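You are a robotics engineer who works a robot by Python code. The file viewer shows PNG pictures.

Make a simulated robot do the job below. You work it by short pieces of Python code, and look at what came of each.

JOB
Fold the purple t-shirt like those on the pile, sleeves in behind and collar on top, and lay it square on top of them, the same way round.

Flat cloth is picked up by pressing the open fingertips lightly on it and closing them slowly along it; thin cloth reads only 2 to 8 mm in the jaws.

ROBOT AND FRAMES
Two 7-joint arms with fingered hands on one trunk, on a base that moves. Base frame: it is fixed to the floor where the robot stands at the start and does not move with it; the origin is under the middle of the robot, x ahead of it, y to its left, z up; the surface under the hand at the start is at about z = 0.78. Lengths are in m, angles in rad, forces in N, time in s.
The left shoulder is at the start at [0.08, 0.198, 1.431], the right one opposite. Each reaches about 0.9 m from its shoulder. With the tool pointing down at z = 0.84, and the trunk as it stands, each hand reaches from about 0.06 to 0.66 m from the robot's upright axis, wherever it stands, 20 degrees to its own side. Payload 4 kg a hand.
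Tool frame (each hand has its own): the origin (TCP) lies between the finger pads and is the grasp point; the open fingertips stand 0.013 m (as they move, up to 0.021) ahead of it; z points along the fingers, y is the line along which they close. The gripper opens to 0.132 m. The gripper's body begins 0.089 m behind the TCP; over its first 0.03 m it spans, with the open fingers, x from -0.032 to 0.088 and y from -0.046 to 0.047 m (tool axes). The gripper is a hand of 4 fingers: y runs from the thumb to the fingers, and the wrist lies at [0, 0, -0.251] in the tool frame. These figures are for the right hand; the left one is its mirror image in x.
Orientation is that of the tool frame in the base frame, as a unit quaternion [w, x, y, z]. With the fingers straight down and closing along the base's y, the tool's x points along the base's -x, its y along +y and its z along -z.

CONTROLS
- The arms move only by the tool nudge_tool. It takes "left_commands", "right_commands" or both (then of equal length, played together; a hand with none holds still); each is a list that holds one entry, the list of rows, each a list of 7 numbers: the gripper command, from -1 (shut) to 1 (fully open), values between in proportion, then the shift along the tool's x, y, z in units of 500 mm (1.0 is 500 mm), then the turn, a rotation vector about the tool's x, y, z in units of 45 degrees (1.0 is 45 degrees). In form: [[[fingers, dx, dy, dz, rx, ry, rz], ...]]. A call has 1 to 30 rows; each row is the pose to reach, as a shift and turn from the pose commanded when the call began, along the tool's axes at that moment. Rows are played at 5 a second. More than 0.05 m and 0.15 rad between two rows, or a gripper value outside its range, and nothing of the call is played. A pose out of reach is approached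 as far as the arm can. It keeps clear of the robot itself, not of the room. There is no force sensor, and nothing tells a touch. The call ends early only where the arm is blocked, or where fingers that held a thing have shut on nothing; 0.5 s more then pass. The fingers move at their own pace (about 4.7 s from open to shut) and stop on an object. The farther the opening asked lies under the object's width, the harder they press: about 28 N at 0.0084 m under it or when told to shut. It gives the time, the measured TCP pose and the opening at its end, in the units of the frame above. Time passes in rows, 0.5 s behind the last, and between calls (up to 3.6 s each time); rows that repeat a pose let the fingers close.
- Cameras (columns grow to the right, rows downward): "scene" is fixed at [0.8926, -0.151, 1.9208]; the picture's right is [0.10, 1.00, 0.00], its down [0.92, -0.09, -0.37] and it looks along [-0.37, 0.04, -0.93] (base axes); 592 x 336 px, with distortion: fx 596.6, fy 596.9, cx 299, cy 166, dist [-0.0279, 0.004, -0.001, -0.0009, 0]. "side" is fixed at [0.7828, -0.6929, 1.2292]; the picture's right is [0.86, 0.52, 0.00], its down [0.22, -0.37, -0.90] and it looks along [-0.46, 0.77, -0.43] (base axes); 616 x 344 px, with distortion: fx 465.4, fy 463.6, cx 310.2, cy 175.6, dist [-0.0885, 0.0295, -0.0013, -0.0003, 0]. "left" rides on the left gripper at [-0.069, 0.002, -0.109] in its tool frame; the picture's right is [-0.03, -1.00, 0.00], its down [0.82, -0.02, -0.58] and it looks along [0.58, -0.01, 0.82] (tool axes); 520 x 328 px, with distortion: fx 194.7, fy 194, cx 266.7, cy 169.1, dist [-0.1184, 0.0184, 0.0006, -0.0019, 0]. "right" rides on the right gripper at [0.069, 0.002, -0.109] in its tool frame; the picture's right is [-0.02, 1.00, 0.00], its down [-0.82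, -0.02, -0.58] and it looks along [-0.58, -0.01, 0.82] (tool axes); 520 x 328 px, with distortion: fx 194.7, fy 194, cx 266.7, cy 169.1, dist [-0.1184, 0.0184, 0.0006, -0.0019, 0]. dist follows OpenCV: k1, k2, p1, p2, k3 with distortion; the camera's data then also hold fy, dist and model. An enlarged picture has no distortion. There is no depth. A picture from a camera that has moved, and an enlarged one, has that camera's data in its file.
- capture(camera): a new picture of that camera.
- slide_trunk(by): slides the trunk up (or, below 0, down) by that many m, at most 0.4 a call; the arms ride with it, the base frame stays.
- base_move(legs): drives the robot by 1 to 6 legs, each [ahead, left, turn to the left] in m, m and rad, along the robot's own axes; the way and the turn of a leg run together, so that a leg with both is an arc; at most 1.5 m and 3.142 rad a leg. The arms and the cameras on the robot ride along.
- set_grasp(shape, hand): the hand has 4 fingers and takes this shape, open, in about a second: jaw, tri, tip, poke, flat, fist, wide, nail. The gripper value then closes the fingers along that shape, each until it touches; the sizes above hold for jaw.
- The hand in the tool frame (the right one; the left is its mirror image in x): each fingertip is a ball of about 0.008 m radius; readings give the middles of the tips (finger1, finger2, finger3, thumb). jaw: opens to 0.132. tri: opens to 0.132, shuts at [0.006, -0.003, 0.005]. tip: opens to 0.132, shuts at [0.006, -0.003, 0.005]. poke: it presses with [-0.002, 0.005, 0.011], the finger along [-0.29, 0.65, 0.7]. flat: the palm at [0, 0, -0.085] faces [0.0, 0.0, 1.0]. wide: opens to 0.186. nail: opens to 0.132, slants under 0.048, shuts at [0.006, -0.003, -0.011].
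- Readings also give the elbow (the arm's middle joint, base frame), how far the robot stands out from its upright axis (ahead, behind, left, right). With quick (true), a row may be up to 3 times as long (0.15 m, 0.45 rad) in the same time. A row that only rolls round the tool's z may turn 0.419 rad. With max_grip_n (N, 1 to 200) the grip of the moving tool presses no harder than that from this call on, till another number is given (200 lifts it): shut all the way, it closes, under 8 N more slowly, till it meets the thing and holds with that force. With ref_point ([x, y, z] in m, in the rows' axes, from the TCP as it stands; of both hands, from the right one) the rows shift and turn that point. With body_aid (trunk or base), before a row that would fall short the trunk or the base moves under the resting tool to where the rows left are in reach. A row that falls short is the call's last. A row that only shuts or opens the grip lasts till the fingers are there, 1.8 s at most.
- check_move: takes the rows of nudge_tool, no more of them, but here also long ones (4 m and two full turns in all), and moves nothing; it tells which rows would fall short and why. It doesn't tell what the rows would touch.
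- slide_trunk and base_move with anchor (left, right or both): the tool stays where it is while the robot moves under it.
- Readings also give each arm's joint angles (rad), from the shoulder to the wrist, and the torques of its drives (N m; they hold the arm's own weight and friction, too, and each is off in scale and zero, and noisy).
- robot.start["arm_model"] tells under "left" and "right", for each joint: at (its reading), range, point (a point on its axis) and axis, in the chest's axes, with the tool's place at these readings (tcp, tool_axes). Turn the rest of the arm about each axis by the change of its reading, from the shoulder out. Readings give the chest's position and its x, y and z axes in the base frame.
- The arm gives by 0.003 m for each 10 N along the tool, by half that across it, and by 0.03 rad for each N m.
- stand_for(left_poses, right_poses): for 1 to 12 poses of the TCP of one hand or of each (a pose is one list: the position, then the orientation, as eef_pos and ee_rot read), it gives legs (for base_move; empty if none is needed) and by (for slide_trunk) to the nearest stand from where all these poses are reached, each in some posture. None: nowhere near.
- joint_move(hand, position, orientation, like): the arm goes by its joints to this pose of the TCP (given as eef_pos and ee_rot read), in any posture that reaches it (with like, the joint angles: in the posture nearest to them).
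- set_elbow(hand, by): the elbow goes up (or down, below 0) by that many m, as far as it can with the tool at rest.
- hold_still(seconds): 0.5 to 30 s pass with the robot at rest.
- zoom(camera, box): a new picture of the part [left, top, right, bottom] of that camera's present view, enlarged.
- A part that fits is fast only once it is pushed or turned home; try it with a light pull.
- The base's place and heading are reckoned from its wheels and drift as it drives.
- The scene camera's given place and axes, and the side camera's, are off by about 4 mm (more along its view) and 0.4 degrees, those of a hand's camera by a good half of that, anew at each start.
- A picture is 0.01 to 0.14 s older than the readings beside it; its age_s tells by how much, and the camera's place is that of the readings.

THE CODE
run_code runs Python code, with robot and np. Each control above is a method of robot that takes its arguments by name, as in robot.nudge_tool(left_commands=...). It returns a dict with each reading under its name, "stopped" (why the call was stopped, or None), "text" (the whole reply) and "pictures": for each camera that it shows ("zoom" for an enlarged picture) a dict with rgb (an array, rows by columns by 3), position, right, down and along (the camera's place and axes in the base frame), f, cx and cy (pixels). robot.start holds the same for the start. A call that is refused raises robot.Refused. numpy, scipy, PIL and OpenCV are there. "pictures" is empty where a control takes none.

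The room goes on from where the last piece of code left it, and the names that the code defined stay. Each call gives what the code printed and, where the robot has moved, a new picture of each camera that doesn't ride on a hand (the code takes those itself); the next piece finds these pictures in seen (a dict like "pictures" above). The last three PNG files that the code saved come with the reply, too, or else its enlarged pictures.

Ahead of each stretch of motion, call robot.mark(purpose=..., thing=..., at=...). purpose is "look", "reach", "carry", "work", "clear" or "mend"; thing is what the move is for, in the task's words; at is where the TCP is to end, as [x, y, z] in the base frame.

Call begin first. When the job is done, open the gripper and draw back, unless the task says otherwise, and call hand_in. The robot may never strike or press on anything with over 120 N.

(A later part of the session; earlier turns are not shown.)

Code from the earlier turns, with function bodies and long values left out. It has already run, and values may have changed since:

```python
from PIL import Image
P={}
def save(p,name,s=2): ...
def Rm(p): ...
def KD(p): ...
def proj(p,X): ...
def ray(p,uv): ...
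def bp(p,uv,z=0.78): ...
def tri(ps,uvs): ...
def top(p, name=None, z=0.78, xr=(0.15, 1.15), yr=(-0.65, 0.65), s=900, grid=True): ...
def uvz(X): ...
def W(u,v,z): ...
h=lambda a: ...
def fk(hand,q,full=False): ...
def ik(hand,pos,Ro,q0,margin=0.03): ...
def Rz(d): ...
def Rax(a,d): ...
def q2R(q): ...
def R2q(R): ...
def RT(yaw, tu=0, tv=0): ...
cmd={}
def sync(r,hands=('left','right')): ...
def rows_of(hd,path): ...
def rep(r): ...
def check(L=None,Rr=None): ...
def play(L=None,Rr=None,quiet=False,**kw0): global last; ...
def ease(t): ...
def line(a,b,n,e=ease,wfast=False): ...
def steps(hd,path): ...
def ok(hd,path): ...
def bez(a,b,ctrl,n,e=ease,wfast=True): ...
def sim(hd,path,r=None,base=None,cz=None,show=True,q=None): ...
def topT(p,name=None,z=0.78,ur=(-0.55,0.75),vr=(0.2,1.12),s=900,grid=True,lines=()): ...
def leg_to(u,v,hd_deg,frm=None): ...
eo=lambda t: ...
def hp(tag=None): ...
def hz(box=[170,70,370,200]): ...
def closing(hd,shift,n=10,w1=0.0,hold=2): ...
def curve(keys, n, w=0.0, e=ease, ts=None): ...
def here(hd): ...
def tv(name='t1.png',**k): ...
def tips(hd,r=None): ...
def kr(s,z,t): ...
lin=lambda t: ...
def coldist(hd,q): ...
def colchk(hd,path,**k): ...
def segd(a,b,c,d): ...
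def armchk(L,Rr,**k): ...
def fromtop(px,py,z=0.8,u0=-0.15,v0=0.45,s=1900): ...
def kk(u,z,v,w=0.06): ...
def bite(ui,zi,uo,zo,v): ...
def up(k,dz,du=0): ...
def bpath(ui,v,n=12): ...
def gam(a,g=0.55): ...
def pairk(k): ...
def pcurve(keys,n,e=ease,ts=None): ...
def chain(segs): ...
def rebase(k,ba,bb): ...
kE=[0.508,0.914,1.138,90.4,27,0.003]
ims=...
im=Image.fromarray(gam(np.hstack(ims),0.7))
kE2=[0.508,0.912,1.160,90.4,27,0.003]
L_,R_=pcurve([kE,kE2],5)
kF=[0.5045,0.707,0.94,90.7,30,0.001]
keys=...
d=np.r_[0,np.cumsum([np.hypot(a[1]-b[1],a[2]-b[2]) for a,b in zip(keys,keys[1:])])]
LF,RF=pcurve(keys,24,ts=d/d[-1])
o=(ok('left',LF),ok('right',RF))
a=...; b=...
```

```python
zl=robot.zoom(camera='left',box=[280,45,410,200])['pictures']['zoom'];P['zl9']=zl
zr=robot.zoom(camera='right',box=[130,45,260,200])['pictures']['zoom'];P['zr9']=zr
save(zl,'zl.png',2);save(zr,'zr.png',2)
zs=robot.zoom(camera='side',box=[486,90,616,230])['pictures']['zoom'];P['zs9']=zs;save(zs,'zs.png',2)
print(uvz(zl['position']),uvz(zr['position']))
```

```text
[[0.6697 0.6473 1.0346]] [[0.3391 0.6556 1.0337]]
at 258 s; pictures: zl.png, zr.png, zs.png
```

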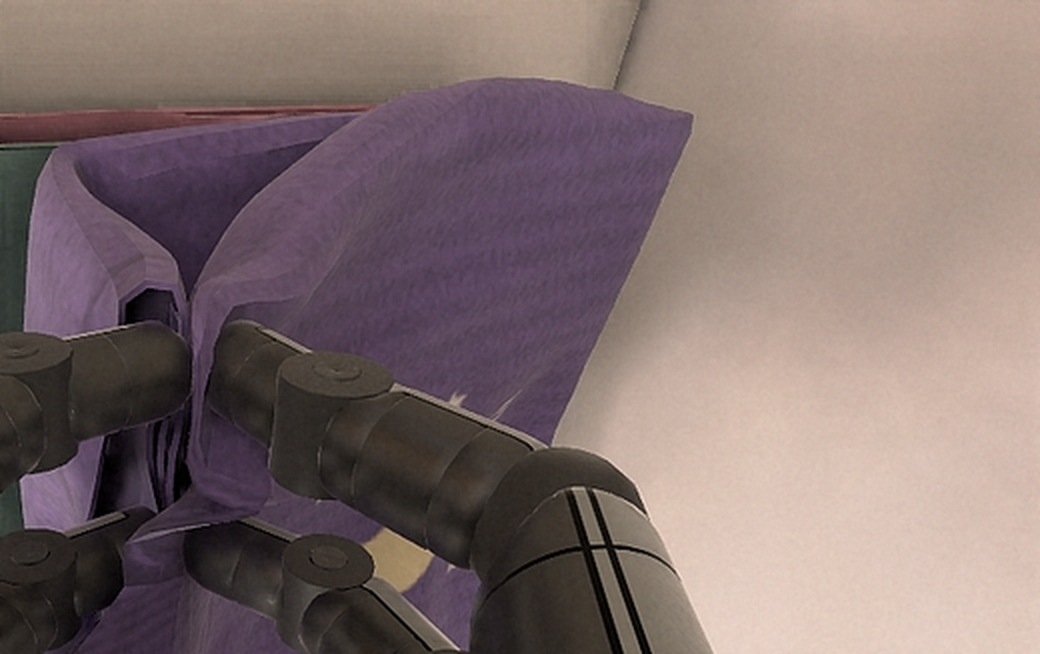

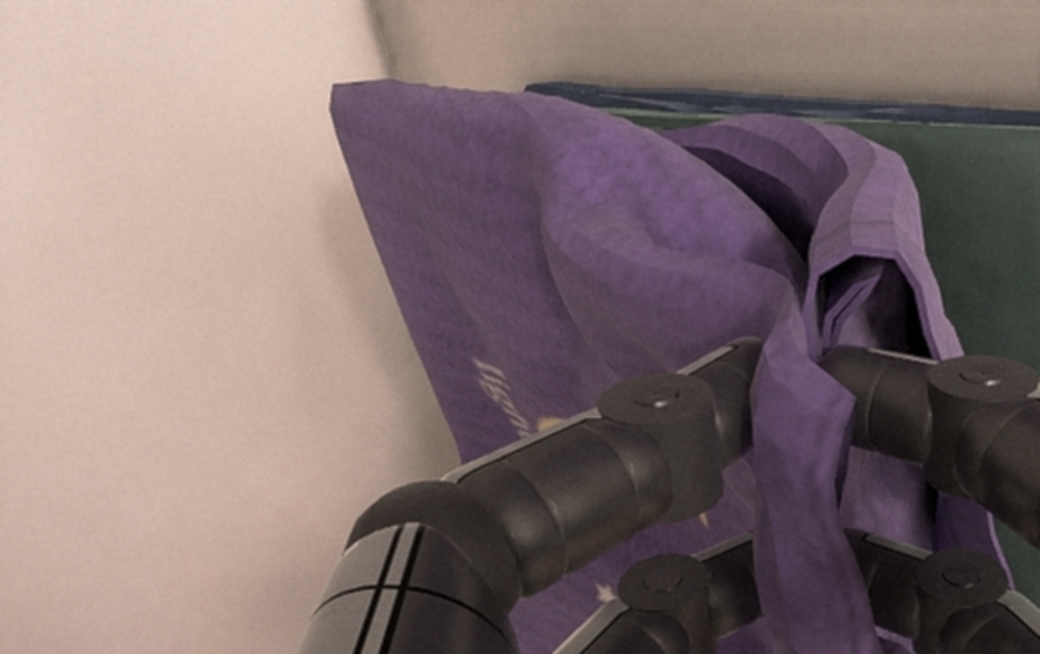

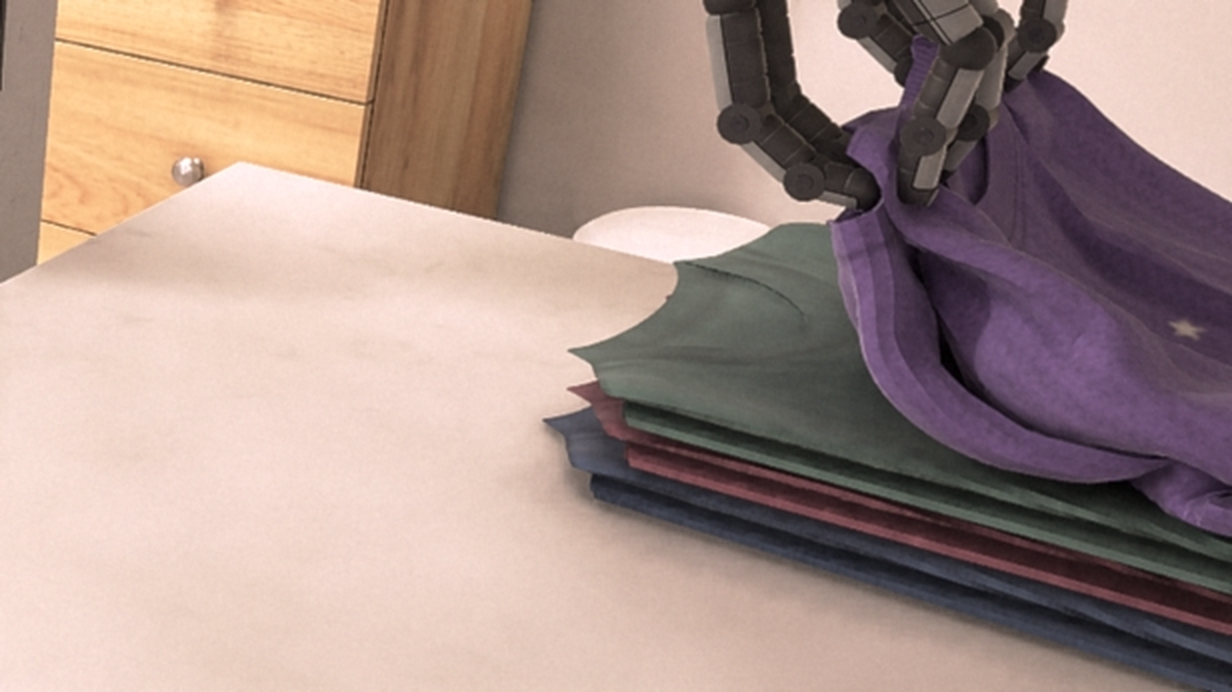

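```python
for nm,ps_,uv in [('single star side+right',[zs,zr],[[1184,328],[703,514]]),('single star side+left',[zs,zl],[[1184,328],[453,568]]),('star L left+right',[zl,zr],[[457,401],[605,592]])]:
    X,e=tri(ps_,[np.array(h(x)) for x in uv]);print(nm,uvz(X),e)
for z in (0.85,0.86,0.87):
    print(z,uvz(bp(zl,[h([692,118]),h([555,440])],z)).tolist(),uvz(bp(zr,[h([332,95]),h([460,460]),h([478,362]),h([500,368])],z)).tolist())
```

```text
single star side+right [[0.4941 0.8104 0.8658]] [array([-4.6,  3.4]), array([-5.1,  2.7])]
single star side+left [[0.4992 0.8288 0.8855]] [array([ 29.7, -14.8]), array([-31.9,   1.4])]
star L left+right [[0.5535 0.8687 0.8653]] [array([0.6, 0.1]), array([ 0.5, -0.2])]
0.85 [[0.6453, 0.9826, 0.85], [0.5058, 0.9695, 0.85]] [[0.3655, 0.9724, 0.85], [0.5221, 0.9724, 0.85], [0.463, 0.9337, 0.85], [0.4629, 0.92, 0.85]]
0.86 [[0.6467, 0.9645, 0.86], [0.5147, 0.9521, 0.86]] [[0.364, 0.9552, 0.86], [0.5121, 0.9551, 0.86], [0.4562, 0.9186, 0.86], [0.4562, 0.9056, 0.86]]
0.87 [[0.648, 0.9463, 0.87], [0.5236, 0.9346, 0.87]] [[0.3626, 0.938, 0.87], [0.5021, 0.9379, 0.87], [0.4495, 0.9035, 0.87], [0.4494, 0.8912, 0.87]]
at 258 s; pictures: none, as the robot has not moved
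```

```python
kG=[0.5035,0.652,0.858,90.8,25,0.0]
keys=[kF,[0.504,0.671,0.895,90.8,28,0.0005],kG]
d=np.r_[0,np.cumsum([np.hypot(a[1]-b[1],a[2]-b[2]) for a,b in zip(keys,keys[1:])])]
LG,RG=pcurve(keys,12,ts=d/d[-1])
a=armchk(LG,RG);o=(ok('left',LG),ok('right',RG));print(a,o,steps('left',LG))
def look(tag,z=0.85):
    hp(tag)
    zs=robot.zoom(camera='side',box=[476,120,616,230])['pictures']['zoom'];P['zs'+tag]=zs;save(zs,'zs.png',2)
if a['arm']>0.125 and min(a['colL'],a['colR'])>0.015 and all(x.startswith('every') for x in o):
    r=play(LG,RG)
    look('_b10')
```

```text
{'arm': 0.193, 'colL': 0.072, 'colR': 0.073, 'err': 0.0, 'qL': array([-0.46, -0.48,  0.32,  1.77,  2.52,  1.45,  0.08]), 'qR': array([-0.41, -0.63,  0.61,  1.58,  0.2 , -1.37, -2.3 ])} ('every row is in reach', 'every row is in reach') (np.float64(0.0103), 0.011)
t 264.8 stopped None base [0.3302, 0.4562, -0.158] chest z 1.4294
left uvz [0.5998 0.648  0.8596] err mm [ 0.3 -0.2  1.6] rot err 0.4 w 0.0092 q [-0.457, -0.487, 0.323, 1.782, 2.529, 1.45, 0.068]
    tips [[-0.0179, 0.0061, 0.0017], [0.0178, 0.0082, 0.0032], [0.0175, -0.0081, 0.0033], [-0.0181, -0.0101, 0.0044]] tq [-0.28, 1.06, 5.97, 5.18, 0.04, 0.02, -0.16]
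right uvz [0.4075 0.657  0.8602] err mm [0.8 0.3 2.2] rot err 0.2 w 0.0106 q [-0.422, -0.637, 0.625, 1.578, 0.197, -1.379, -2.286]
    tips [[0.018, 0.0055, 0.0018], [-0.0179, 0.0066, 0.0019], [-0.0184, -0.0097, 0.0027], [0.019, -0.0095, 0.0036]] tq [-0.74, 1.01, 7.02, 4.55, 0.2, -0.24, 0.05]
at 265 s; pictures: scene, side, left.png, right.png, zs.png
```

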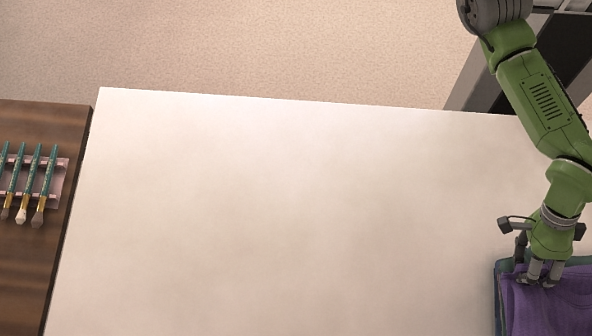

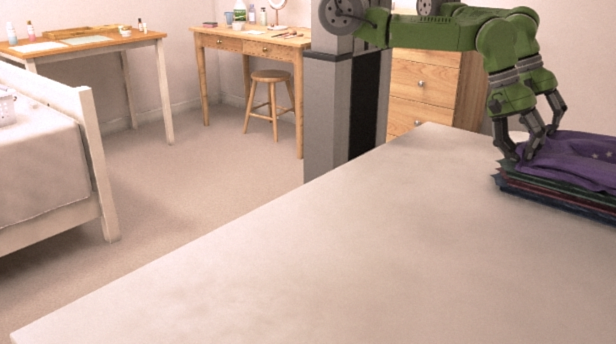

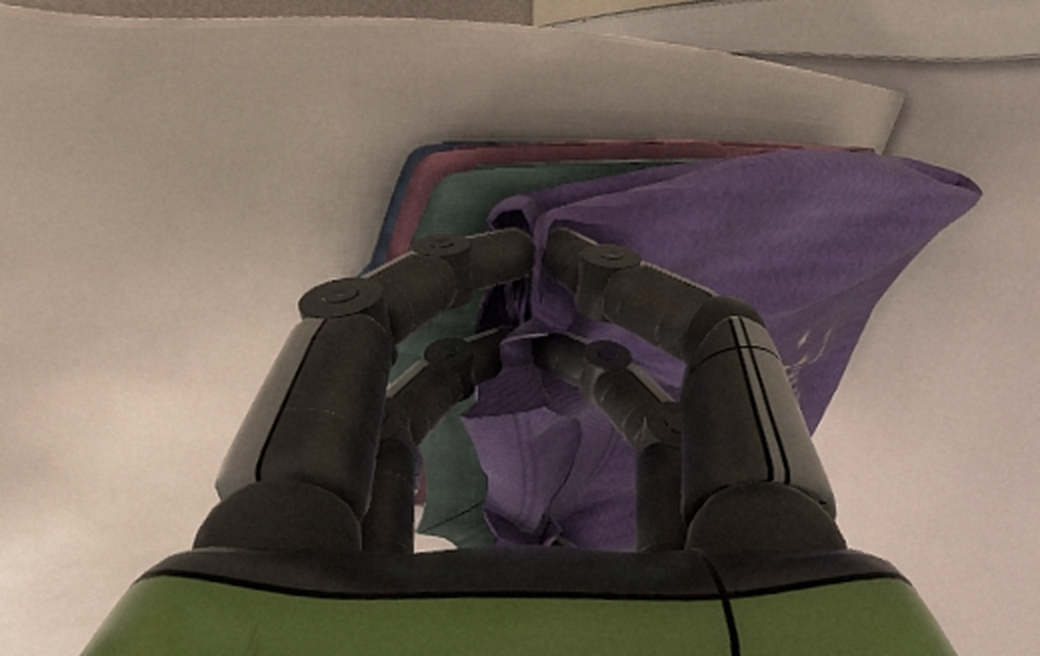

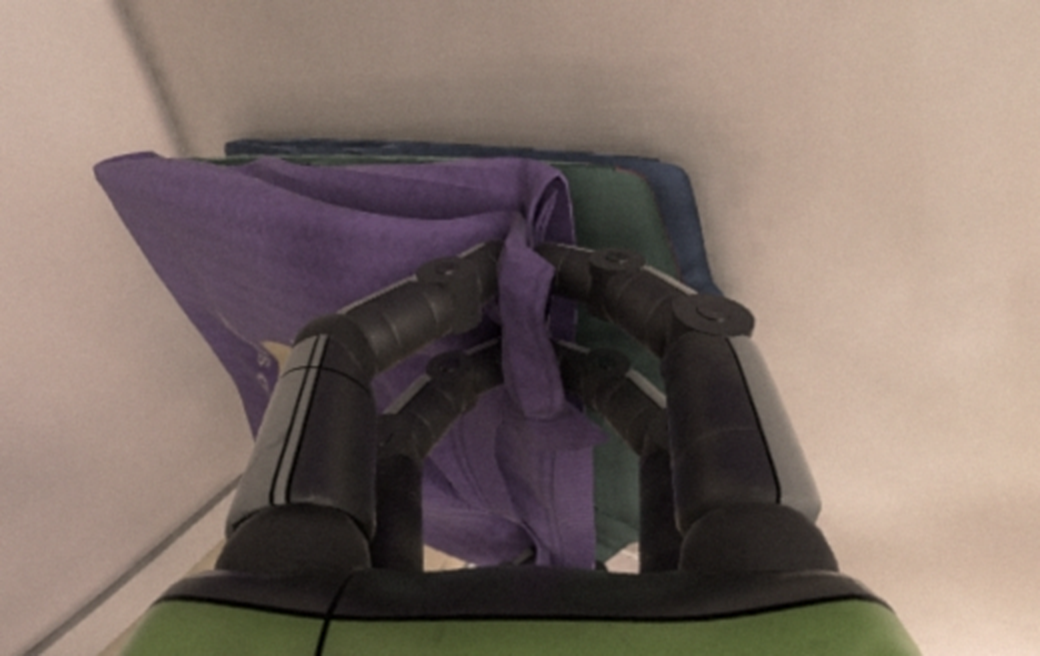

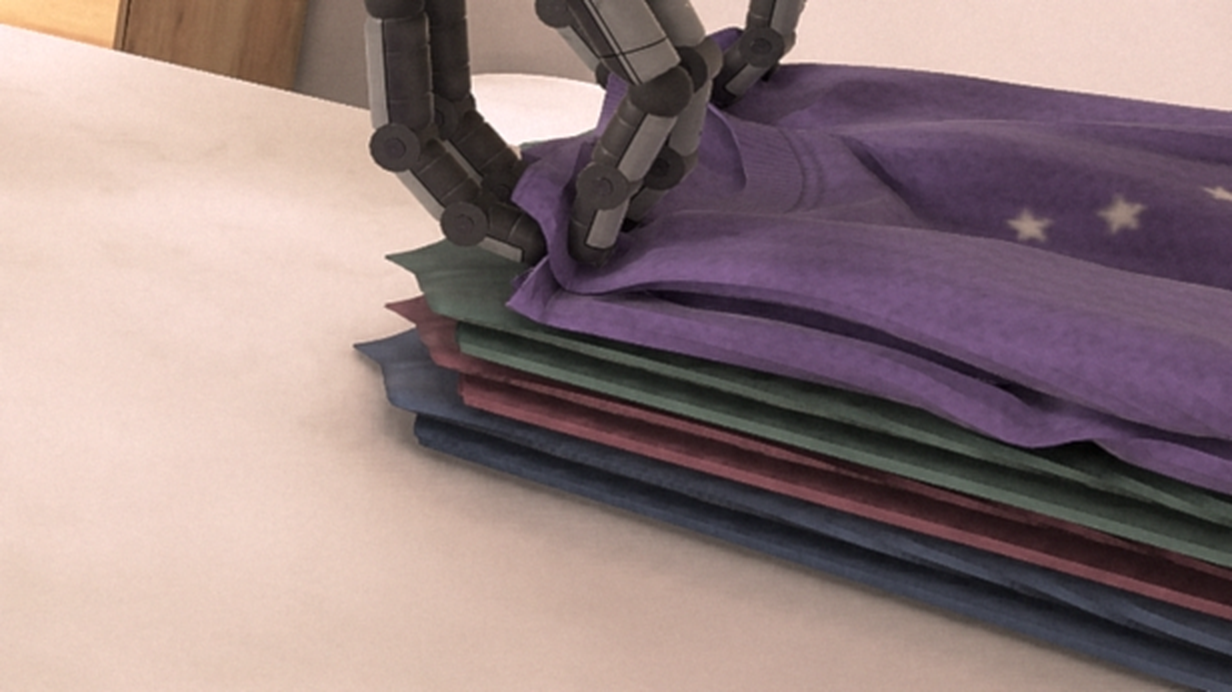

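```python
zs=P['zs_b10'];pl,pr=P['left_b10'],P['right_b10']
zl=robot.zoom(camera='left',box=[360,60,500,220])['pictures']['zoom'];P['zl10']=zl
zr=robot.zoom(camera='right',box=[30,60,170,220])['pictures']['zoom'];P['zr10']=zr
save(zl,'zl.png',2);save(zr,'zr.png',2)
for nm,a,b in [('purple hem R corner',[508,305],[568,180]),('green sh R',[428,308],[640,175])]:
    X,e=tri([zs,pr],[np.array(h(a)),np.array(h(b))]);print(nm,uvz(X),e)
for z in (0.85,0.86,0.87):
    print(z,'far',uvz(bp(pl,[h([982,193])],z)).tolist(),uvz(bp(pr,[h([95,170])],z)).tolist(),'stars',uvz(bp(zs,[h([1028,225]),h([1122,215]),h([1220,193])],z)).tolist())
a=topT(pl,None,z=0.838,ur=(0.32,0.68),vr=(0.55,0.85),s=1800)
b=topT(pr,None,z=0.838,ur=(0.32,0.68),vr=(0.55,0.85),s=1800)
Image.fromarray(gam(np.hstack([a,b]),0.8)).save('t1.png')
```

```text
purple hem R corner [[0.3667 0.6525 0.839 ]] [array([ 3.1, -0.7]), array([ 2.8, -1.2])]
green sh R [[0.3639 0.6299 0.8318]] [array([ 5.4, -0.4]), array([ 5.3, -1.7])]
0.85 far [[0.626, 1.0871, 0.85]] [[0.373, 1.0286, 0.85]] stars [[0.5218, 0.7711, 0.85], [0.553, 0.7939, 0.85], [0.5985, 0.8162, 0.85]]
0.86 far [[0.63, 1.0419, 0.86]] [[0.3699, 0.9903, 0.86]] stars [[0.4935, 0.7742, 0.86], [0.5238, 0.7964, 0.86], [0.5681, 0.8181, 0.86]]
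0.87 far [[0.634, 0.9967, 0.87]] [[0.3667, 0.9519, 0.87]] stars [[0.4651, 0.7772, 0.87], [0.4947, 0.7988, 0.87], [0.5378, 0.82, 0.87]]
at 265 s; pictures: zl.png, zr.png, t1.png
```

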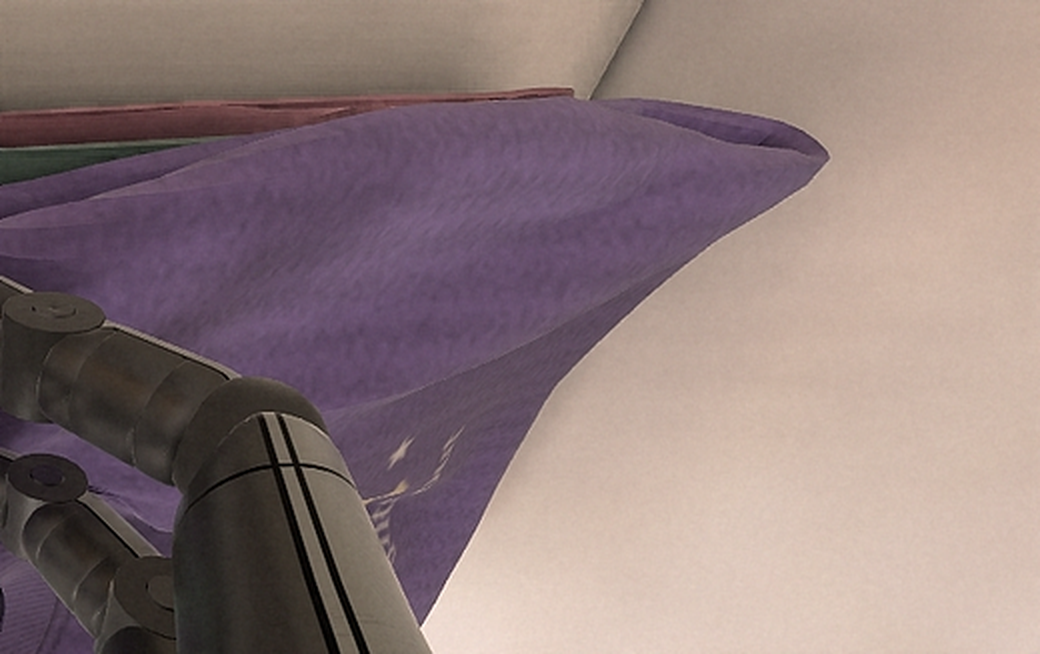

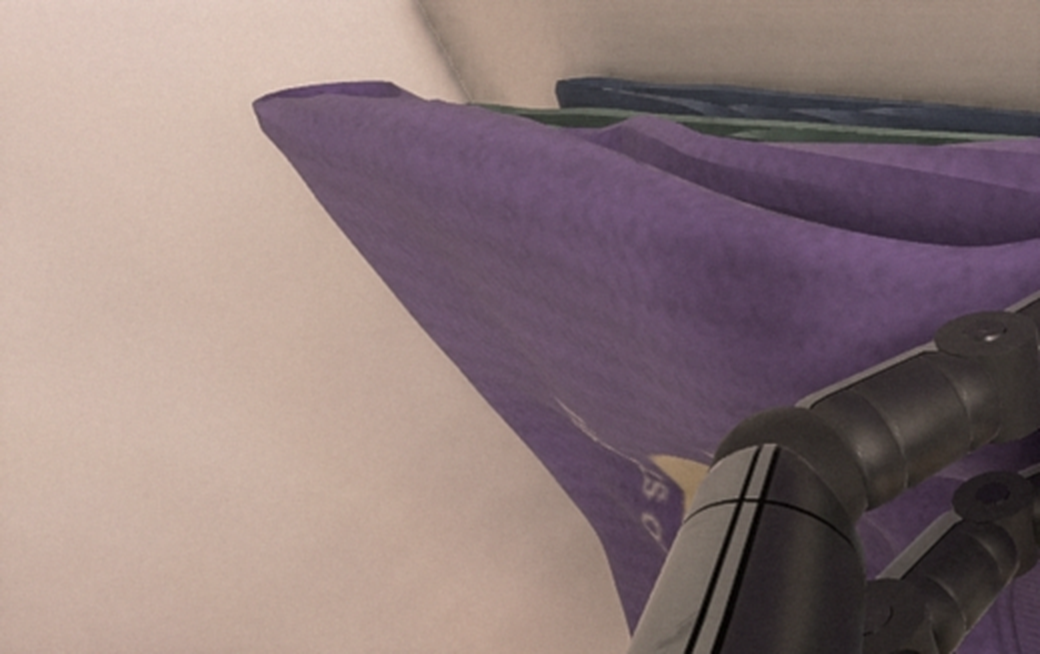

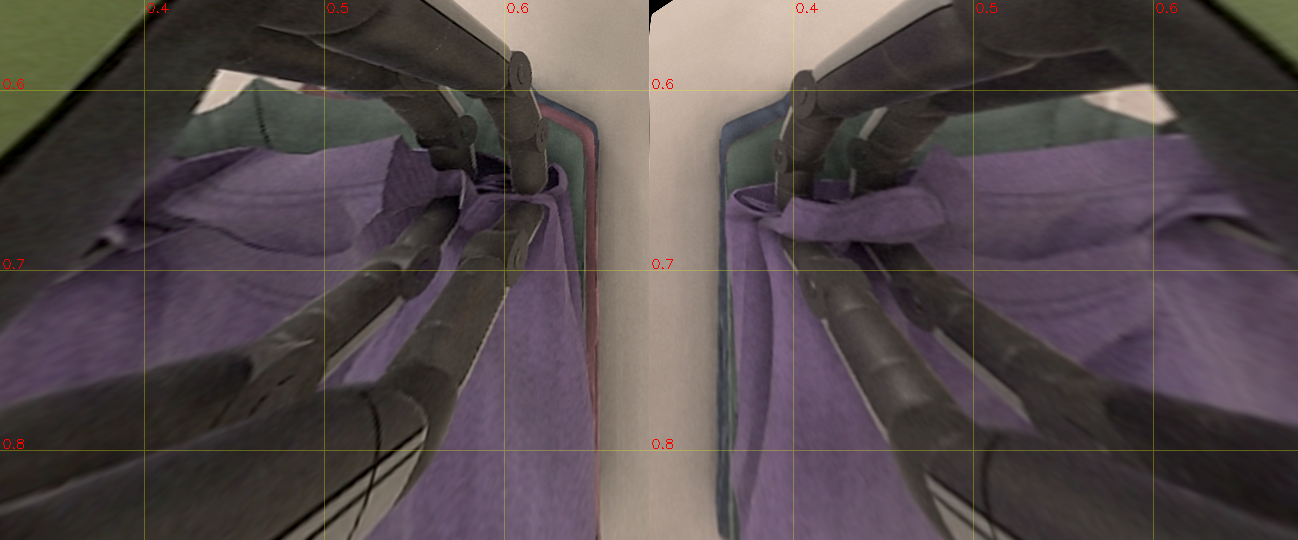

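```python
kH=[0.5035,0.644,0.8605,90.8,25,0.0]
LH,RH=pcurve([kG,[0.5035,0.648,0.862,90.8,25,0],kH],5)
def bite2(I,Dl,dz,psi):
    c,s=np.cos(np.radians(psi)),np.sin(np.radians(psi));d=np.array([c,-s,0.])
    tau=np.arctan2(dz,Dl);O=np.array(I)+Dl*d-[0,0,dz];T=(np.array(I)+O)/2+0.005*(np.sin(tau)*d+[0,0,np.cos(tau)]);t=np.degrees(tau)
    return (W(*T),RT(psi,t*c,-t*s),max(0,np.hypot(Dl,dz)-0.016))
def inner_of(pose,psi=90.8,tau=25):
    c,s=np.cos(np.radians(psi)),np.sin(np.radians(psi));d=np.array([c,-s,0.]);t=np.radians(tau)
    return uvz(pose[0])[0]-0.005*(np.sin(t)*d+[0,0,np.cos(t)])+0.008*(-np.cos(t)*d+[0,0,np.sin(t)])
IL,IR=inner_of(LH[-1]),inner_of(RH[-1]);print(IL,IR)
def opath(I,n=12):
    out=[]
    for i in range(1,n+1):
        s=i/n;Dl=0.0145+(0.072-0.0145)*s;dz=0.0068+(0.009-0.0068)*min(1,3*s)
        out.append(bite2(I,Dl,dz,90.8))
    return out+[out[-1]]
LO,RO=opath(IL),opath(IR)
a=armchk(LH+LO,RH+RO);o=(ok('left',LH+LO),ok('right',RH+RO));print(a,o,steps('left',LH+LO))
if a['arm']>0.125 and min(a['colL'],a['colR'])>0.015 and all(x.startswith('every') for x in o):
    r=play(LH,RH,quiet=True)
    robot.mark(purpose='clear',thing='purple t-shirt on the pile',at=[float(x) for x in RO[-1][0]])
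    r=play(LO,RO)
    look('_b11');print(tips('left'),tips('right'))
```

```text
[0.60003074 0.64906264 0.85934941] [0.40723074 0.65766264 0.85934941]
{'arm': 0.193, 'colL': 0.069, 'colR': 0.071, 'err': 0.0, 'qL': array([-0.4 , -0.43,  0.43,  1.69,  2.47,  1.92, -0.22]), 'qR': array([-0.36, -0.59,  0.75,  1.46,  0.53, -1.82, -2.21])} ('every row is in reach', 'every row is in reach') (np.float64(0.0026), 0.072)
t 269.7 stopped None base [0.3302, 0.4562, -0.158] chest z 1.4293
left uvz [0.5998 0.6123 0.8599] err mm [-0.1  0.3  0.1] rot err 0.2 w 0.0561 q [-0.398, -0.438, 0.431, 1.696, 2.477, 1.911, -0.216]
    tips [[-0.0176, 0.0351, 0.0054], [0.0184, 0.0358, 0.0055], [0.0176, -0.0361, 0.0054], [-0.018, -0.0354, 0.0053]] tq [-0.93, 4.82, 8.55, 5.95, -0.23, -0.11, -0.04]
right uvz [0.407  0.6209 0.8602] err mm [-0.1  0.3  0.4] rot err 0.3 w 0.0568 q [-0.365, -0.597, 0.757, 1.459, 0.524, -1.82, -2.21]
    tips [[0.0181, 0.0366, 0.0052], [-0.018, 0.0357, 0.0061], [-0.0177, -0.036, 0.005], [0.0193, -0.0353, 0.0055]] tq [-0.48, 3.79, 9.7, 5.86, -0.12, -0.09, 0.06]
[[0.6168 0.5779 0.8501]
 [0.5808 0.5778 0.8499]
 [0.5829 0.6491 0.8591]
 [0.6184 0.6478 0.8591]] [[0.3883 0.5855 0.8506]
 [0.4244 0.5859 0.8497]
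 [0.4254 0.6569 0.8596]
 [0.3884 0.6569 0.8592]]
at 270 s; pictures: scene, side, left.png, right.png, zs.png
```

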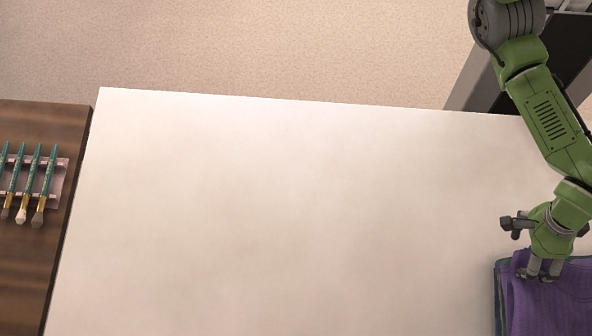

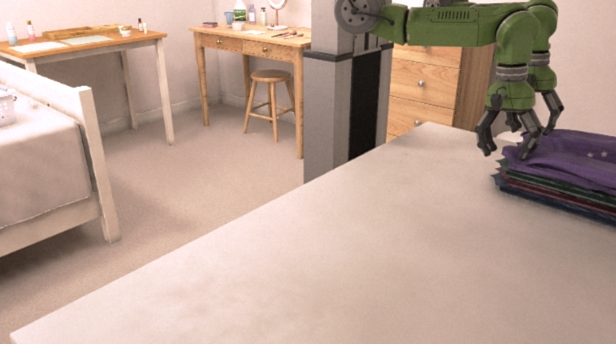

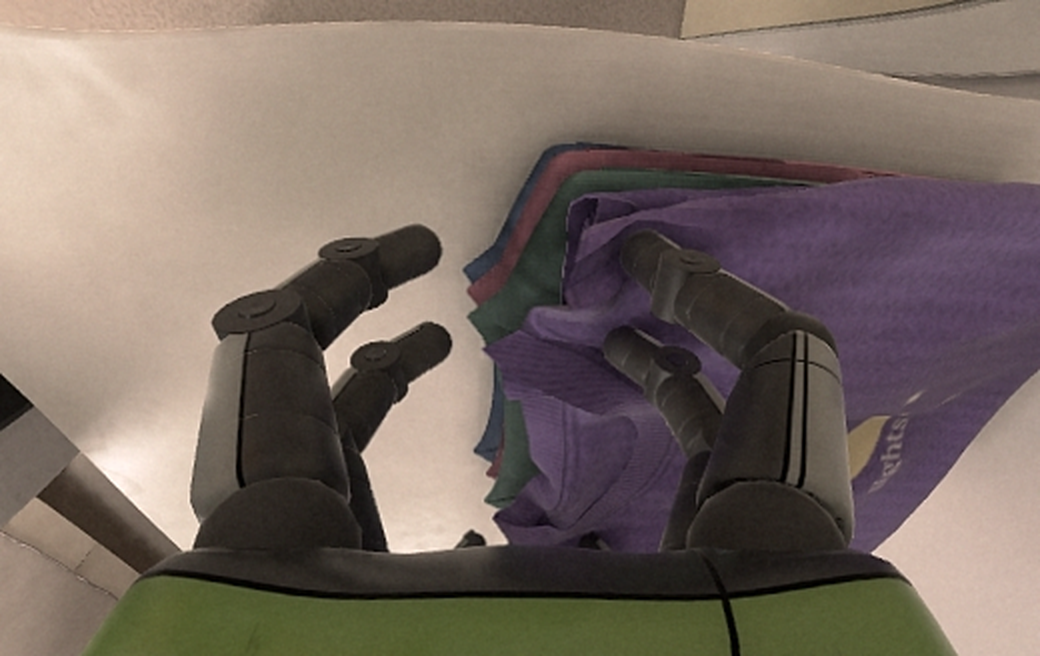

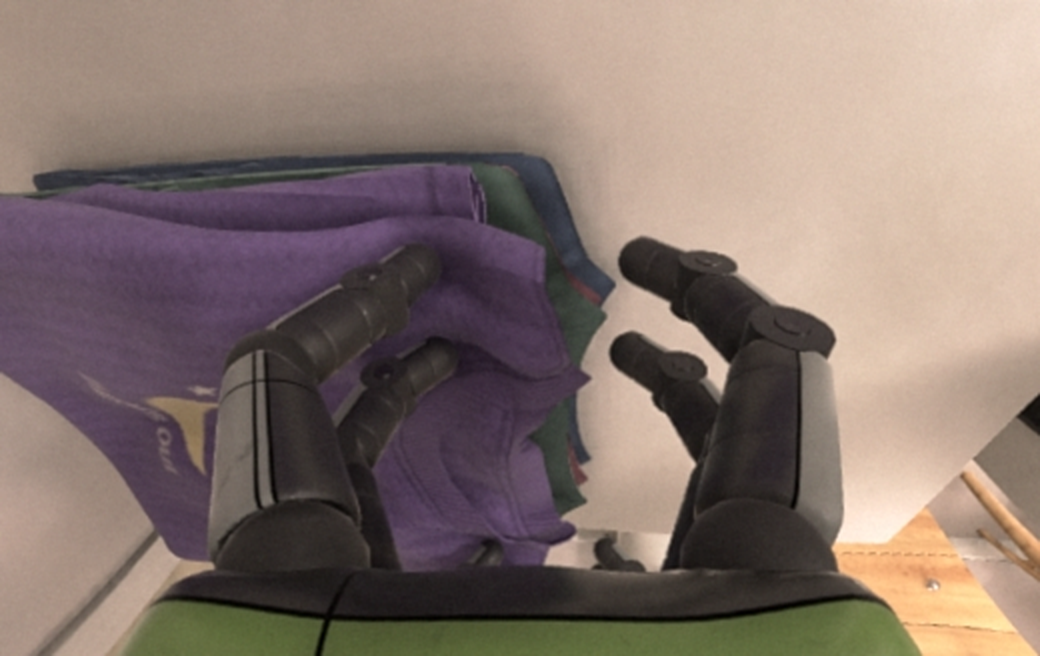

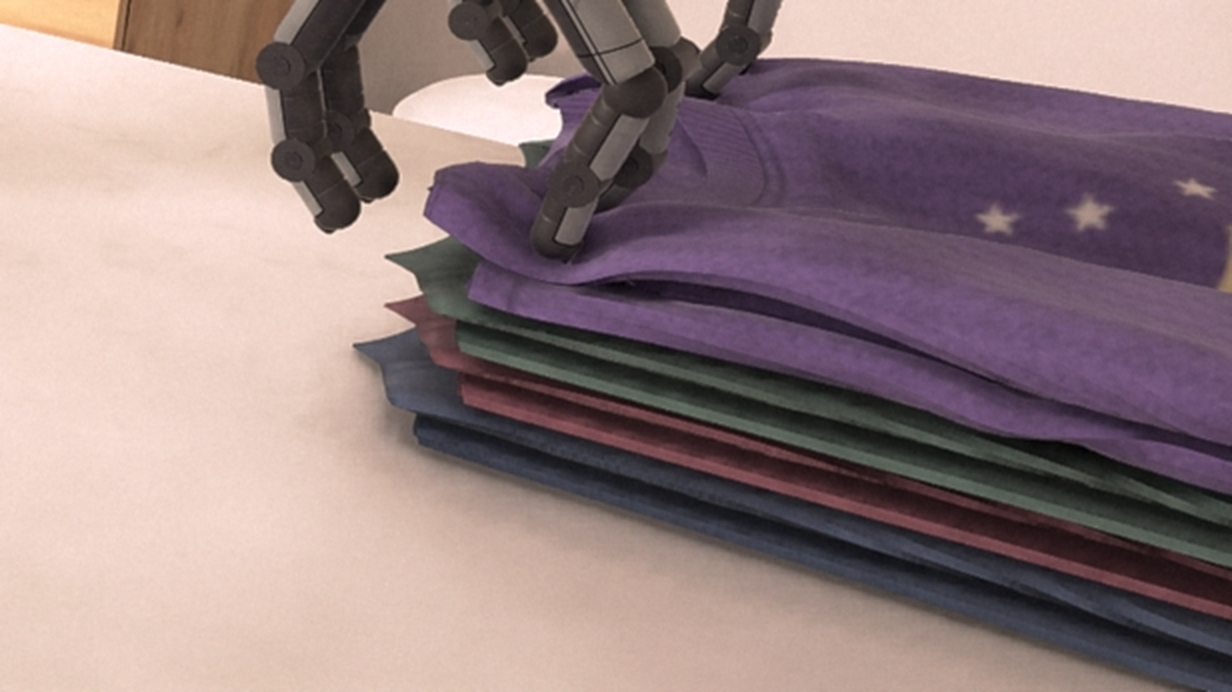

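```python
def kof(hd,yaw=90.8,tv_=-7.1): return here(hd)+[yaw,0,tv_,cmd[hd][2]]
kl,kr=kof('left'),kof('right')
Lc=curve([kl,[kl[0],kl[1]-0.002,0.905,90.8,0,-8,0.06],[0.602,0.625,1.0,90,0,-16,0.10],[0.605,0.64,1.08,90,0,-22,0.132]],18,ts=[0,0.22,0.65,1])
Rc_=curve([kr,[kr[0],kr[1]-0.002,0.905,90.8,0,-8,0.06],[0.404,0.628,1.0,90,0,-16,0.10],[0.40,0.64,1.08,90,0,-22,0.132]],18,ts=[0,0.22,0.65,1])
a=armchk(Lc,Rc_);o=(ok('left',Lc),ok('right',Rc_));print(a,o,steps('left',Lc),steps('right',Rc_))
if a['arm']>0.125 and min(a['colL'],a['colR'])>0.015 and all(x.startswith('every') for x in o):
    robot.mark(purpose='clear',thing='purple t-shirt on the pile',at=[float(x) for x in Rc_[-1][0]])
    r=play(Lc,Rc_)
    look('_b12')
```

```text
{'arm': 0.193, 'colL': 0.07, 'colR': 0.072, 'err': 0.0, 'qL': array([-0.43, -0.66,  0.95,  1.97,  2.03,  2.45, -0.61]), 'qR': array([-0.4 , -0.86,  1.18,  1.84,  0.67, -2.28, -1.97])} ('every row is in reach', 'every row is in reach') (np.float64(0.0159), 0.027) (np.float64(0.0157), 0.027)
t 273.8 stopped None base [0.3302, 0.4562, -0.158] chest z 1.4289
left uvz [0.6051 0.6394 1.0802] err mm [-0.5  0.2  0.2] rot err 0.1 w 0.1307 q [-0.428, -0.665, 0.953, 1.977, 2.035, 2.454, -0.613]
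    tips [[-0.0178, 0.074, 0.0046], [0.0179, 0.0737, 0.0046], [0.0182, -0.074, 0.005], [-0.0178, -0.0739, 0.0053]] tq [-0.91, 3.87, 9.65, 5.3, -0.24, -0.4, -0.06]
right uvz [0.4007 0.6401 1.0808] err mm [0.3 0.6 0.8] rot err 0.4 w 0.1317 q [-0.403, -0.846, 1.157, 1.869, 0.682, -2.292, -1.957]
    tips [[0.0183, 0.074, 0.0062], [-0.0181, 0.0736, 0.0053], [-0.019, -0.074, 0.0056], [0.0199, -0.0742, 0.0048]] tq [-0.56, 2.59, 10.09, 5.49, -0.24, 0.03, 0.06]
at 274 s; pictures: scene, side, left.png, right.png, zs.png
```

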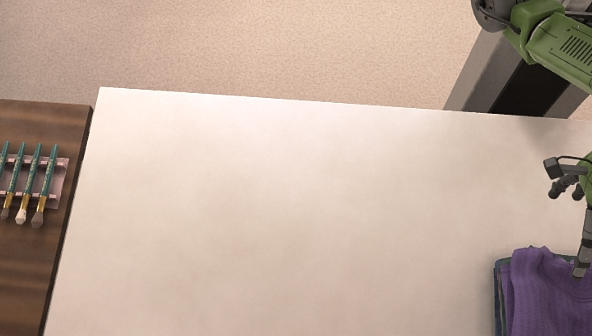

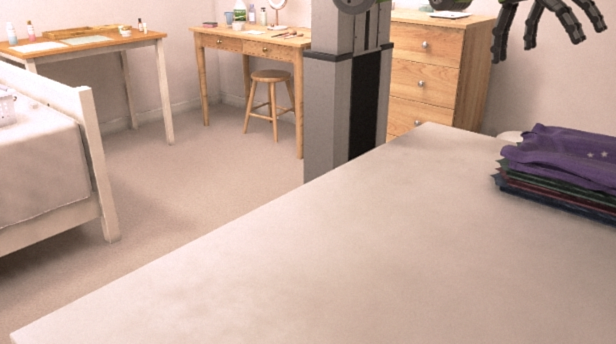

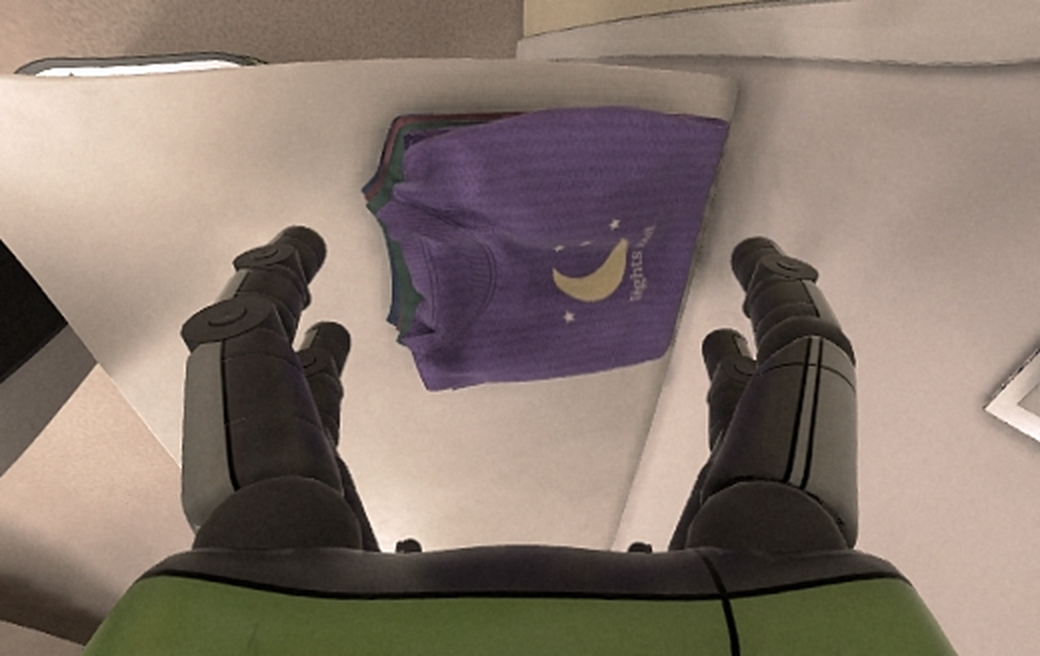

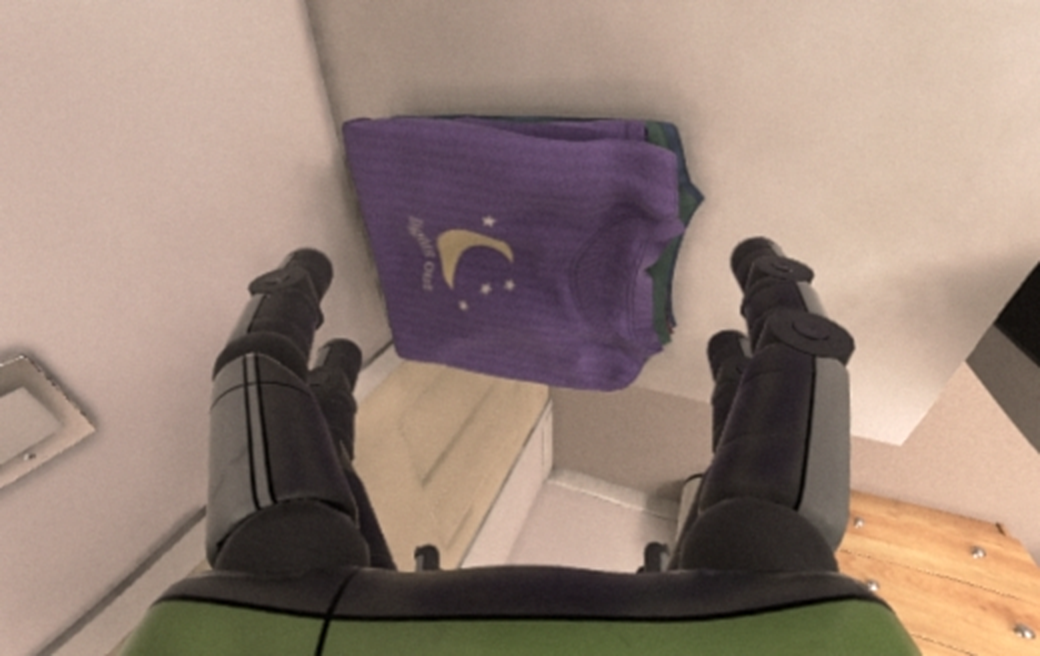

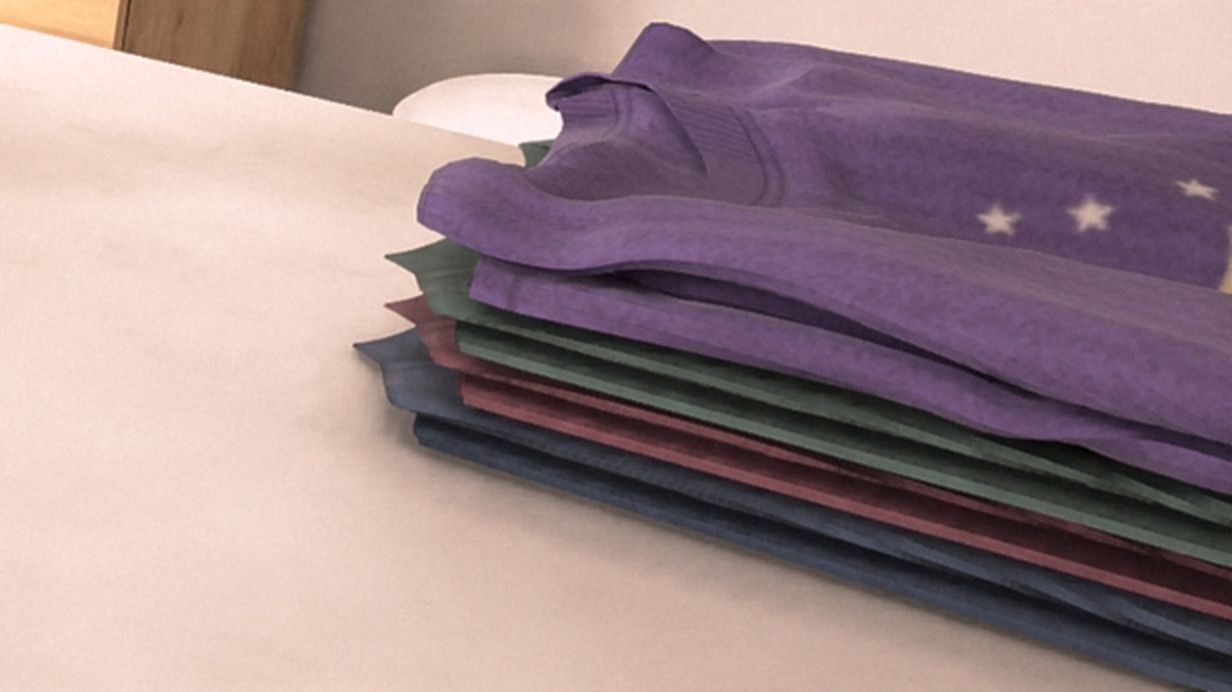

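```python
zl=robot.zoom(camera='left',box=[165,40,380,210])['pictures']['zoom'];P['zl12']=zl
zr=robot.zoom(camera='right',box=[155,45,370,210])['pictures']['zoom'];P['zr12']=zr
def sg(p,n): 
    a=gam(np.asarray(p['rgb']),0.7);Image.fromarray(a).resize((a.shape[1]*2,a.shape[0]*2),Image.LANCZOS).save(n)
sg(zl,'zl.png');sg(zr,'zr.png')
a=topT(zl,None,z=0.865,ur=(0.3,0.7),vr=(0.55,1.02),s=1500)
b=topT(zr,None,z=0.865,ur=(0.3,0.7),vr=(0.55,1.02),s=1500)
Image.fromarray(gam(np.hstack([a,b]),0.7)).save('t1.png')
```

```text
at 274 s; pictures: zl.png, zr.png, t1.png
```

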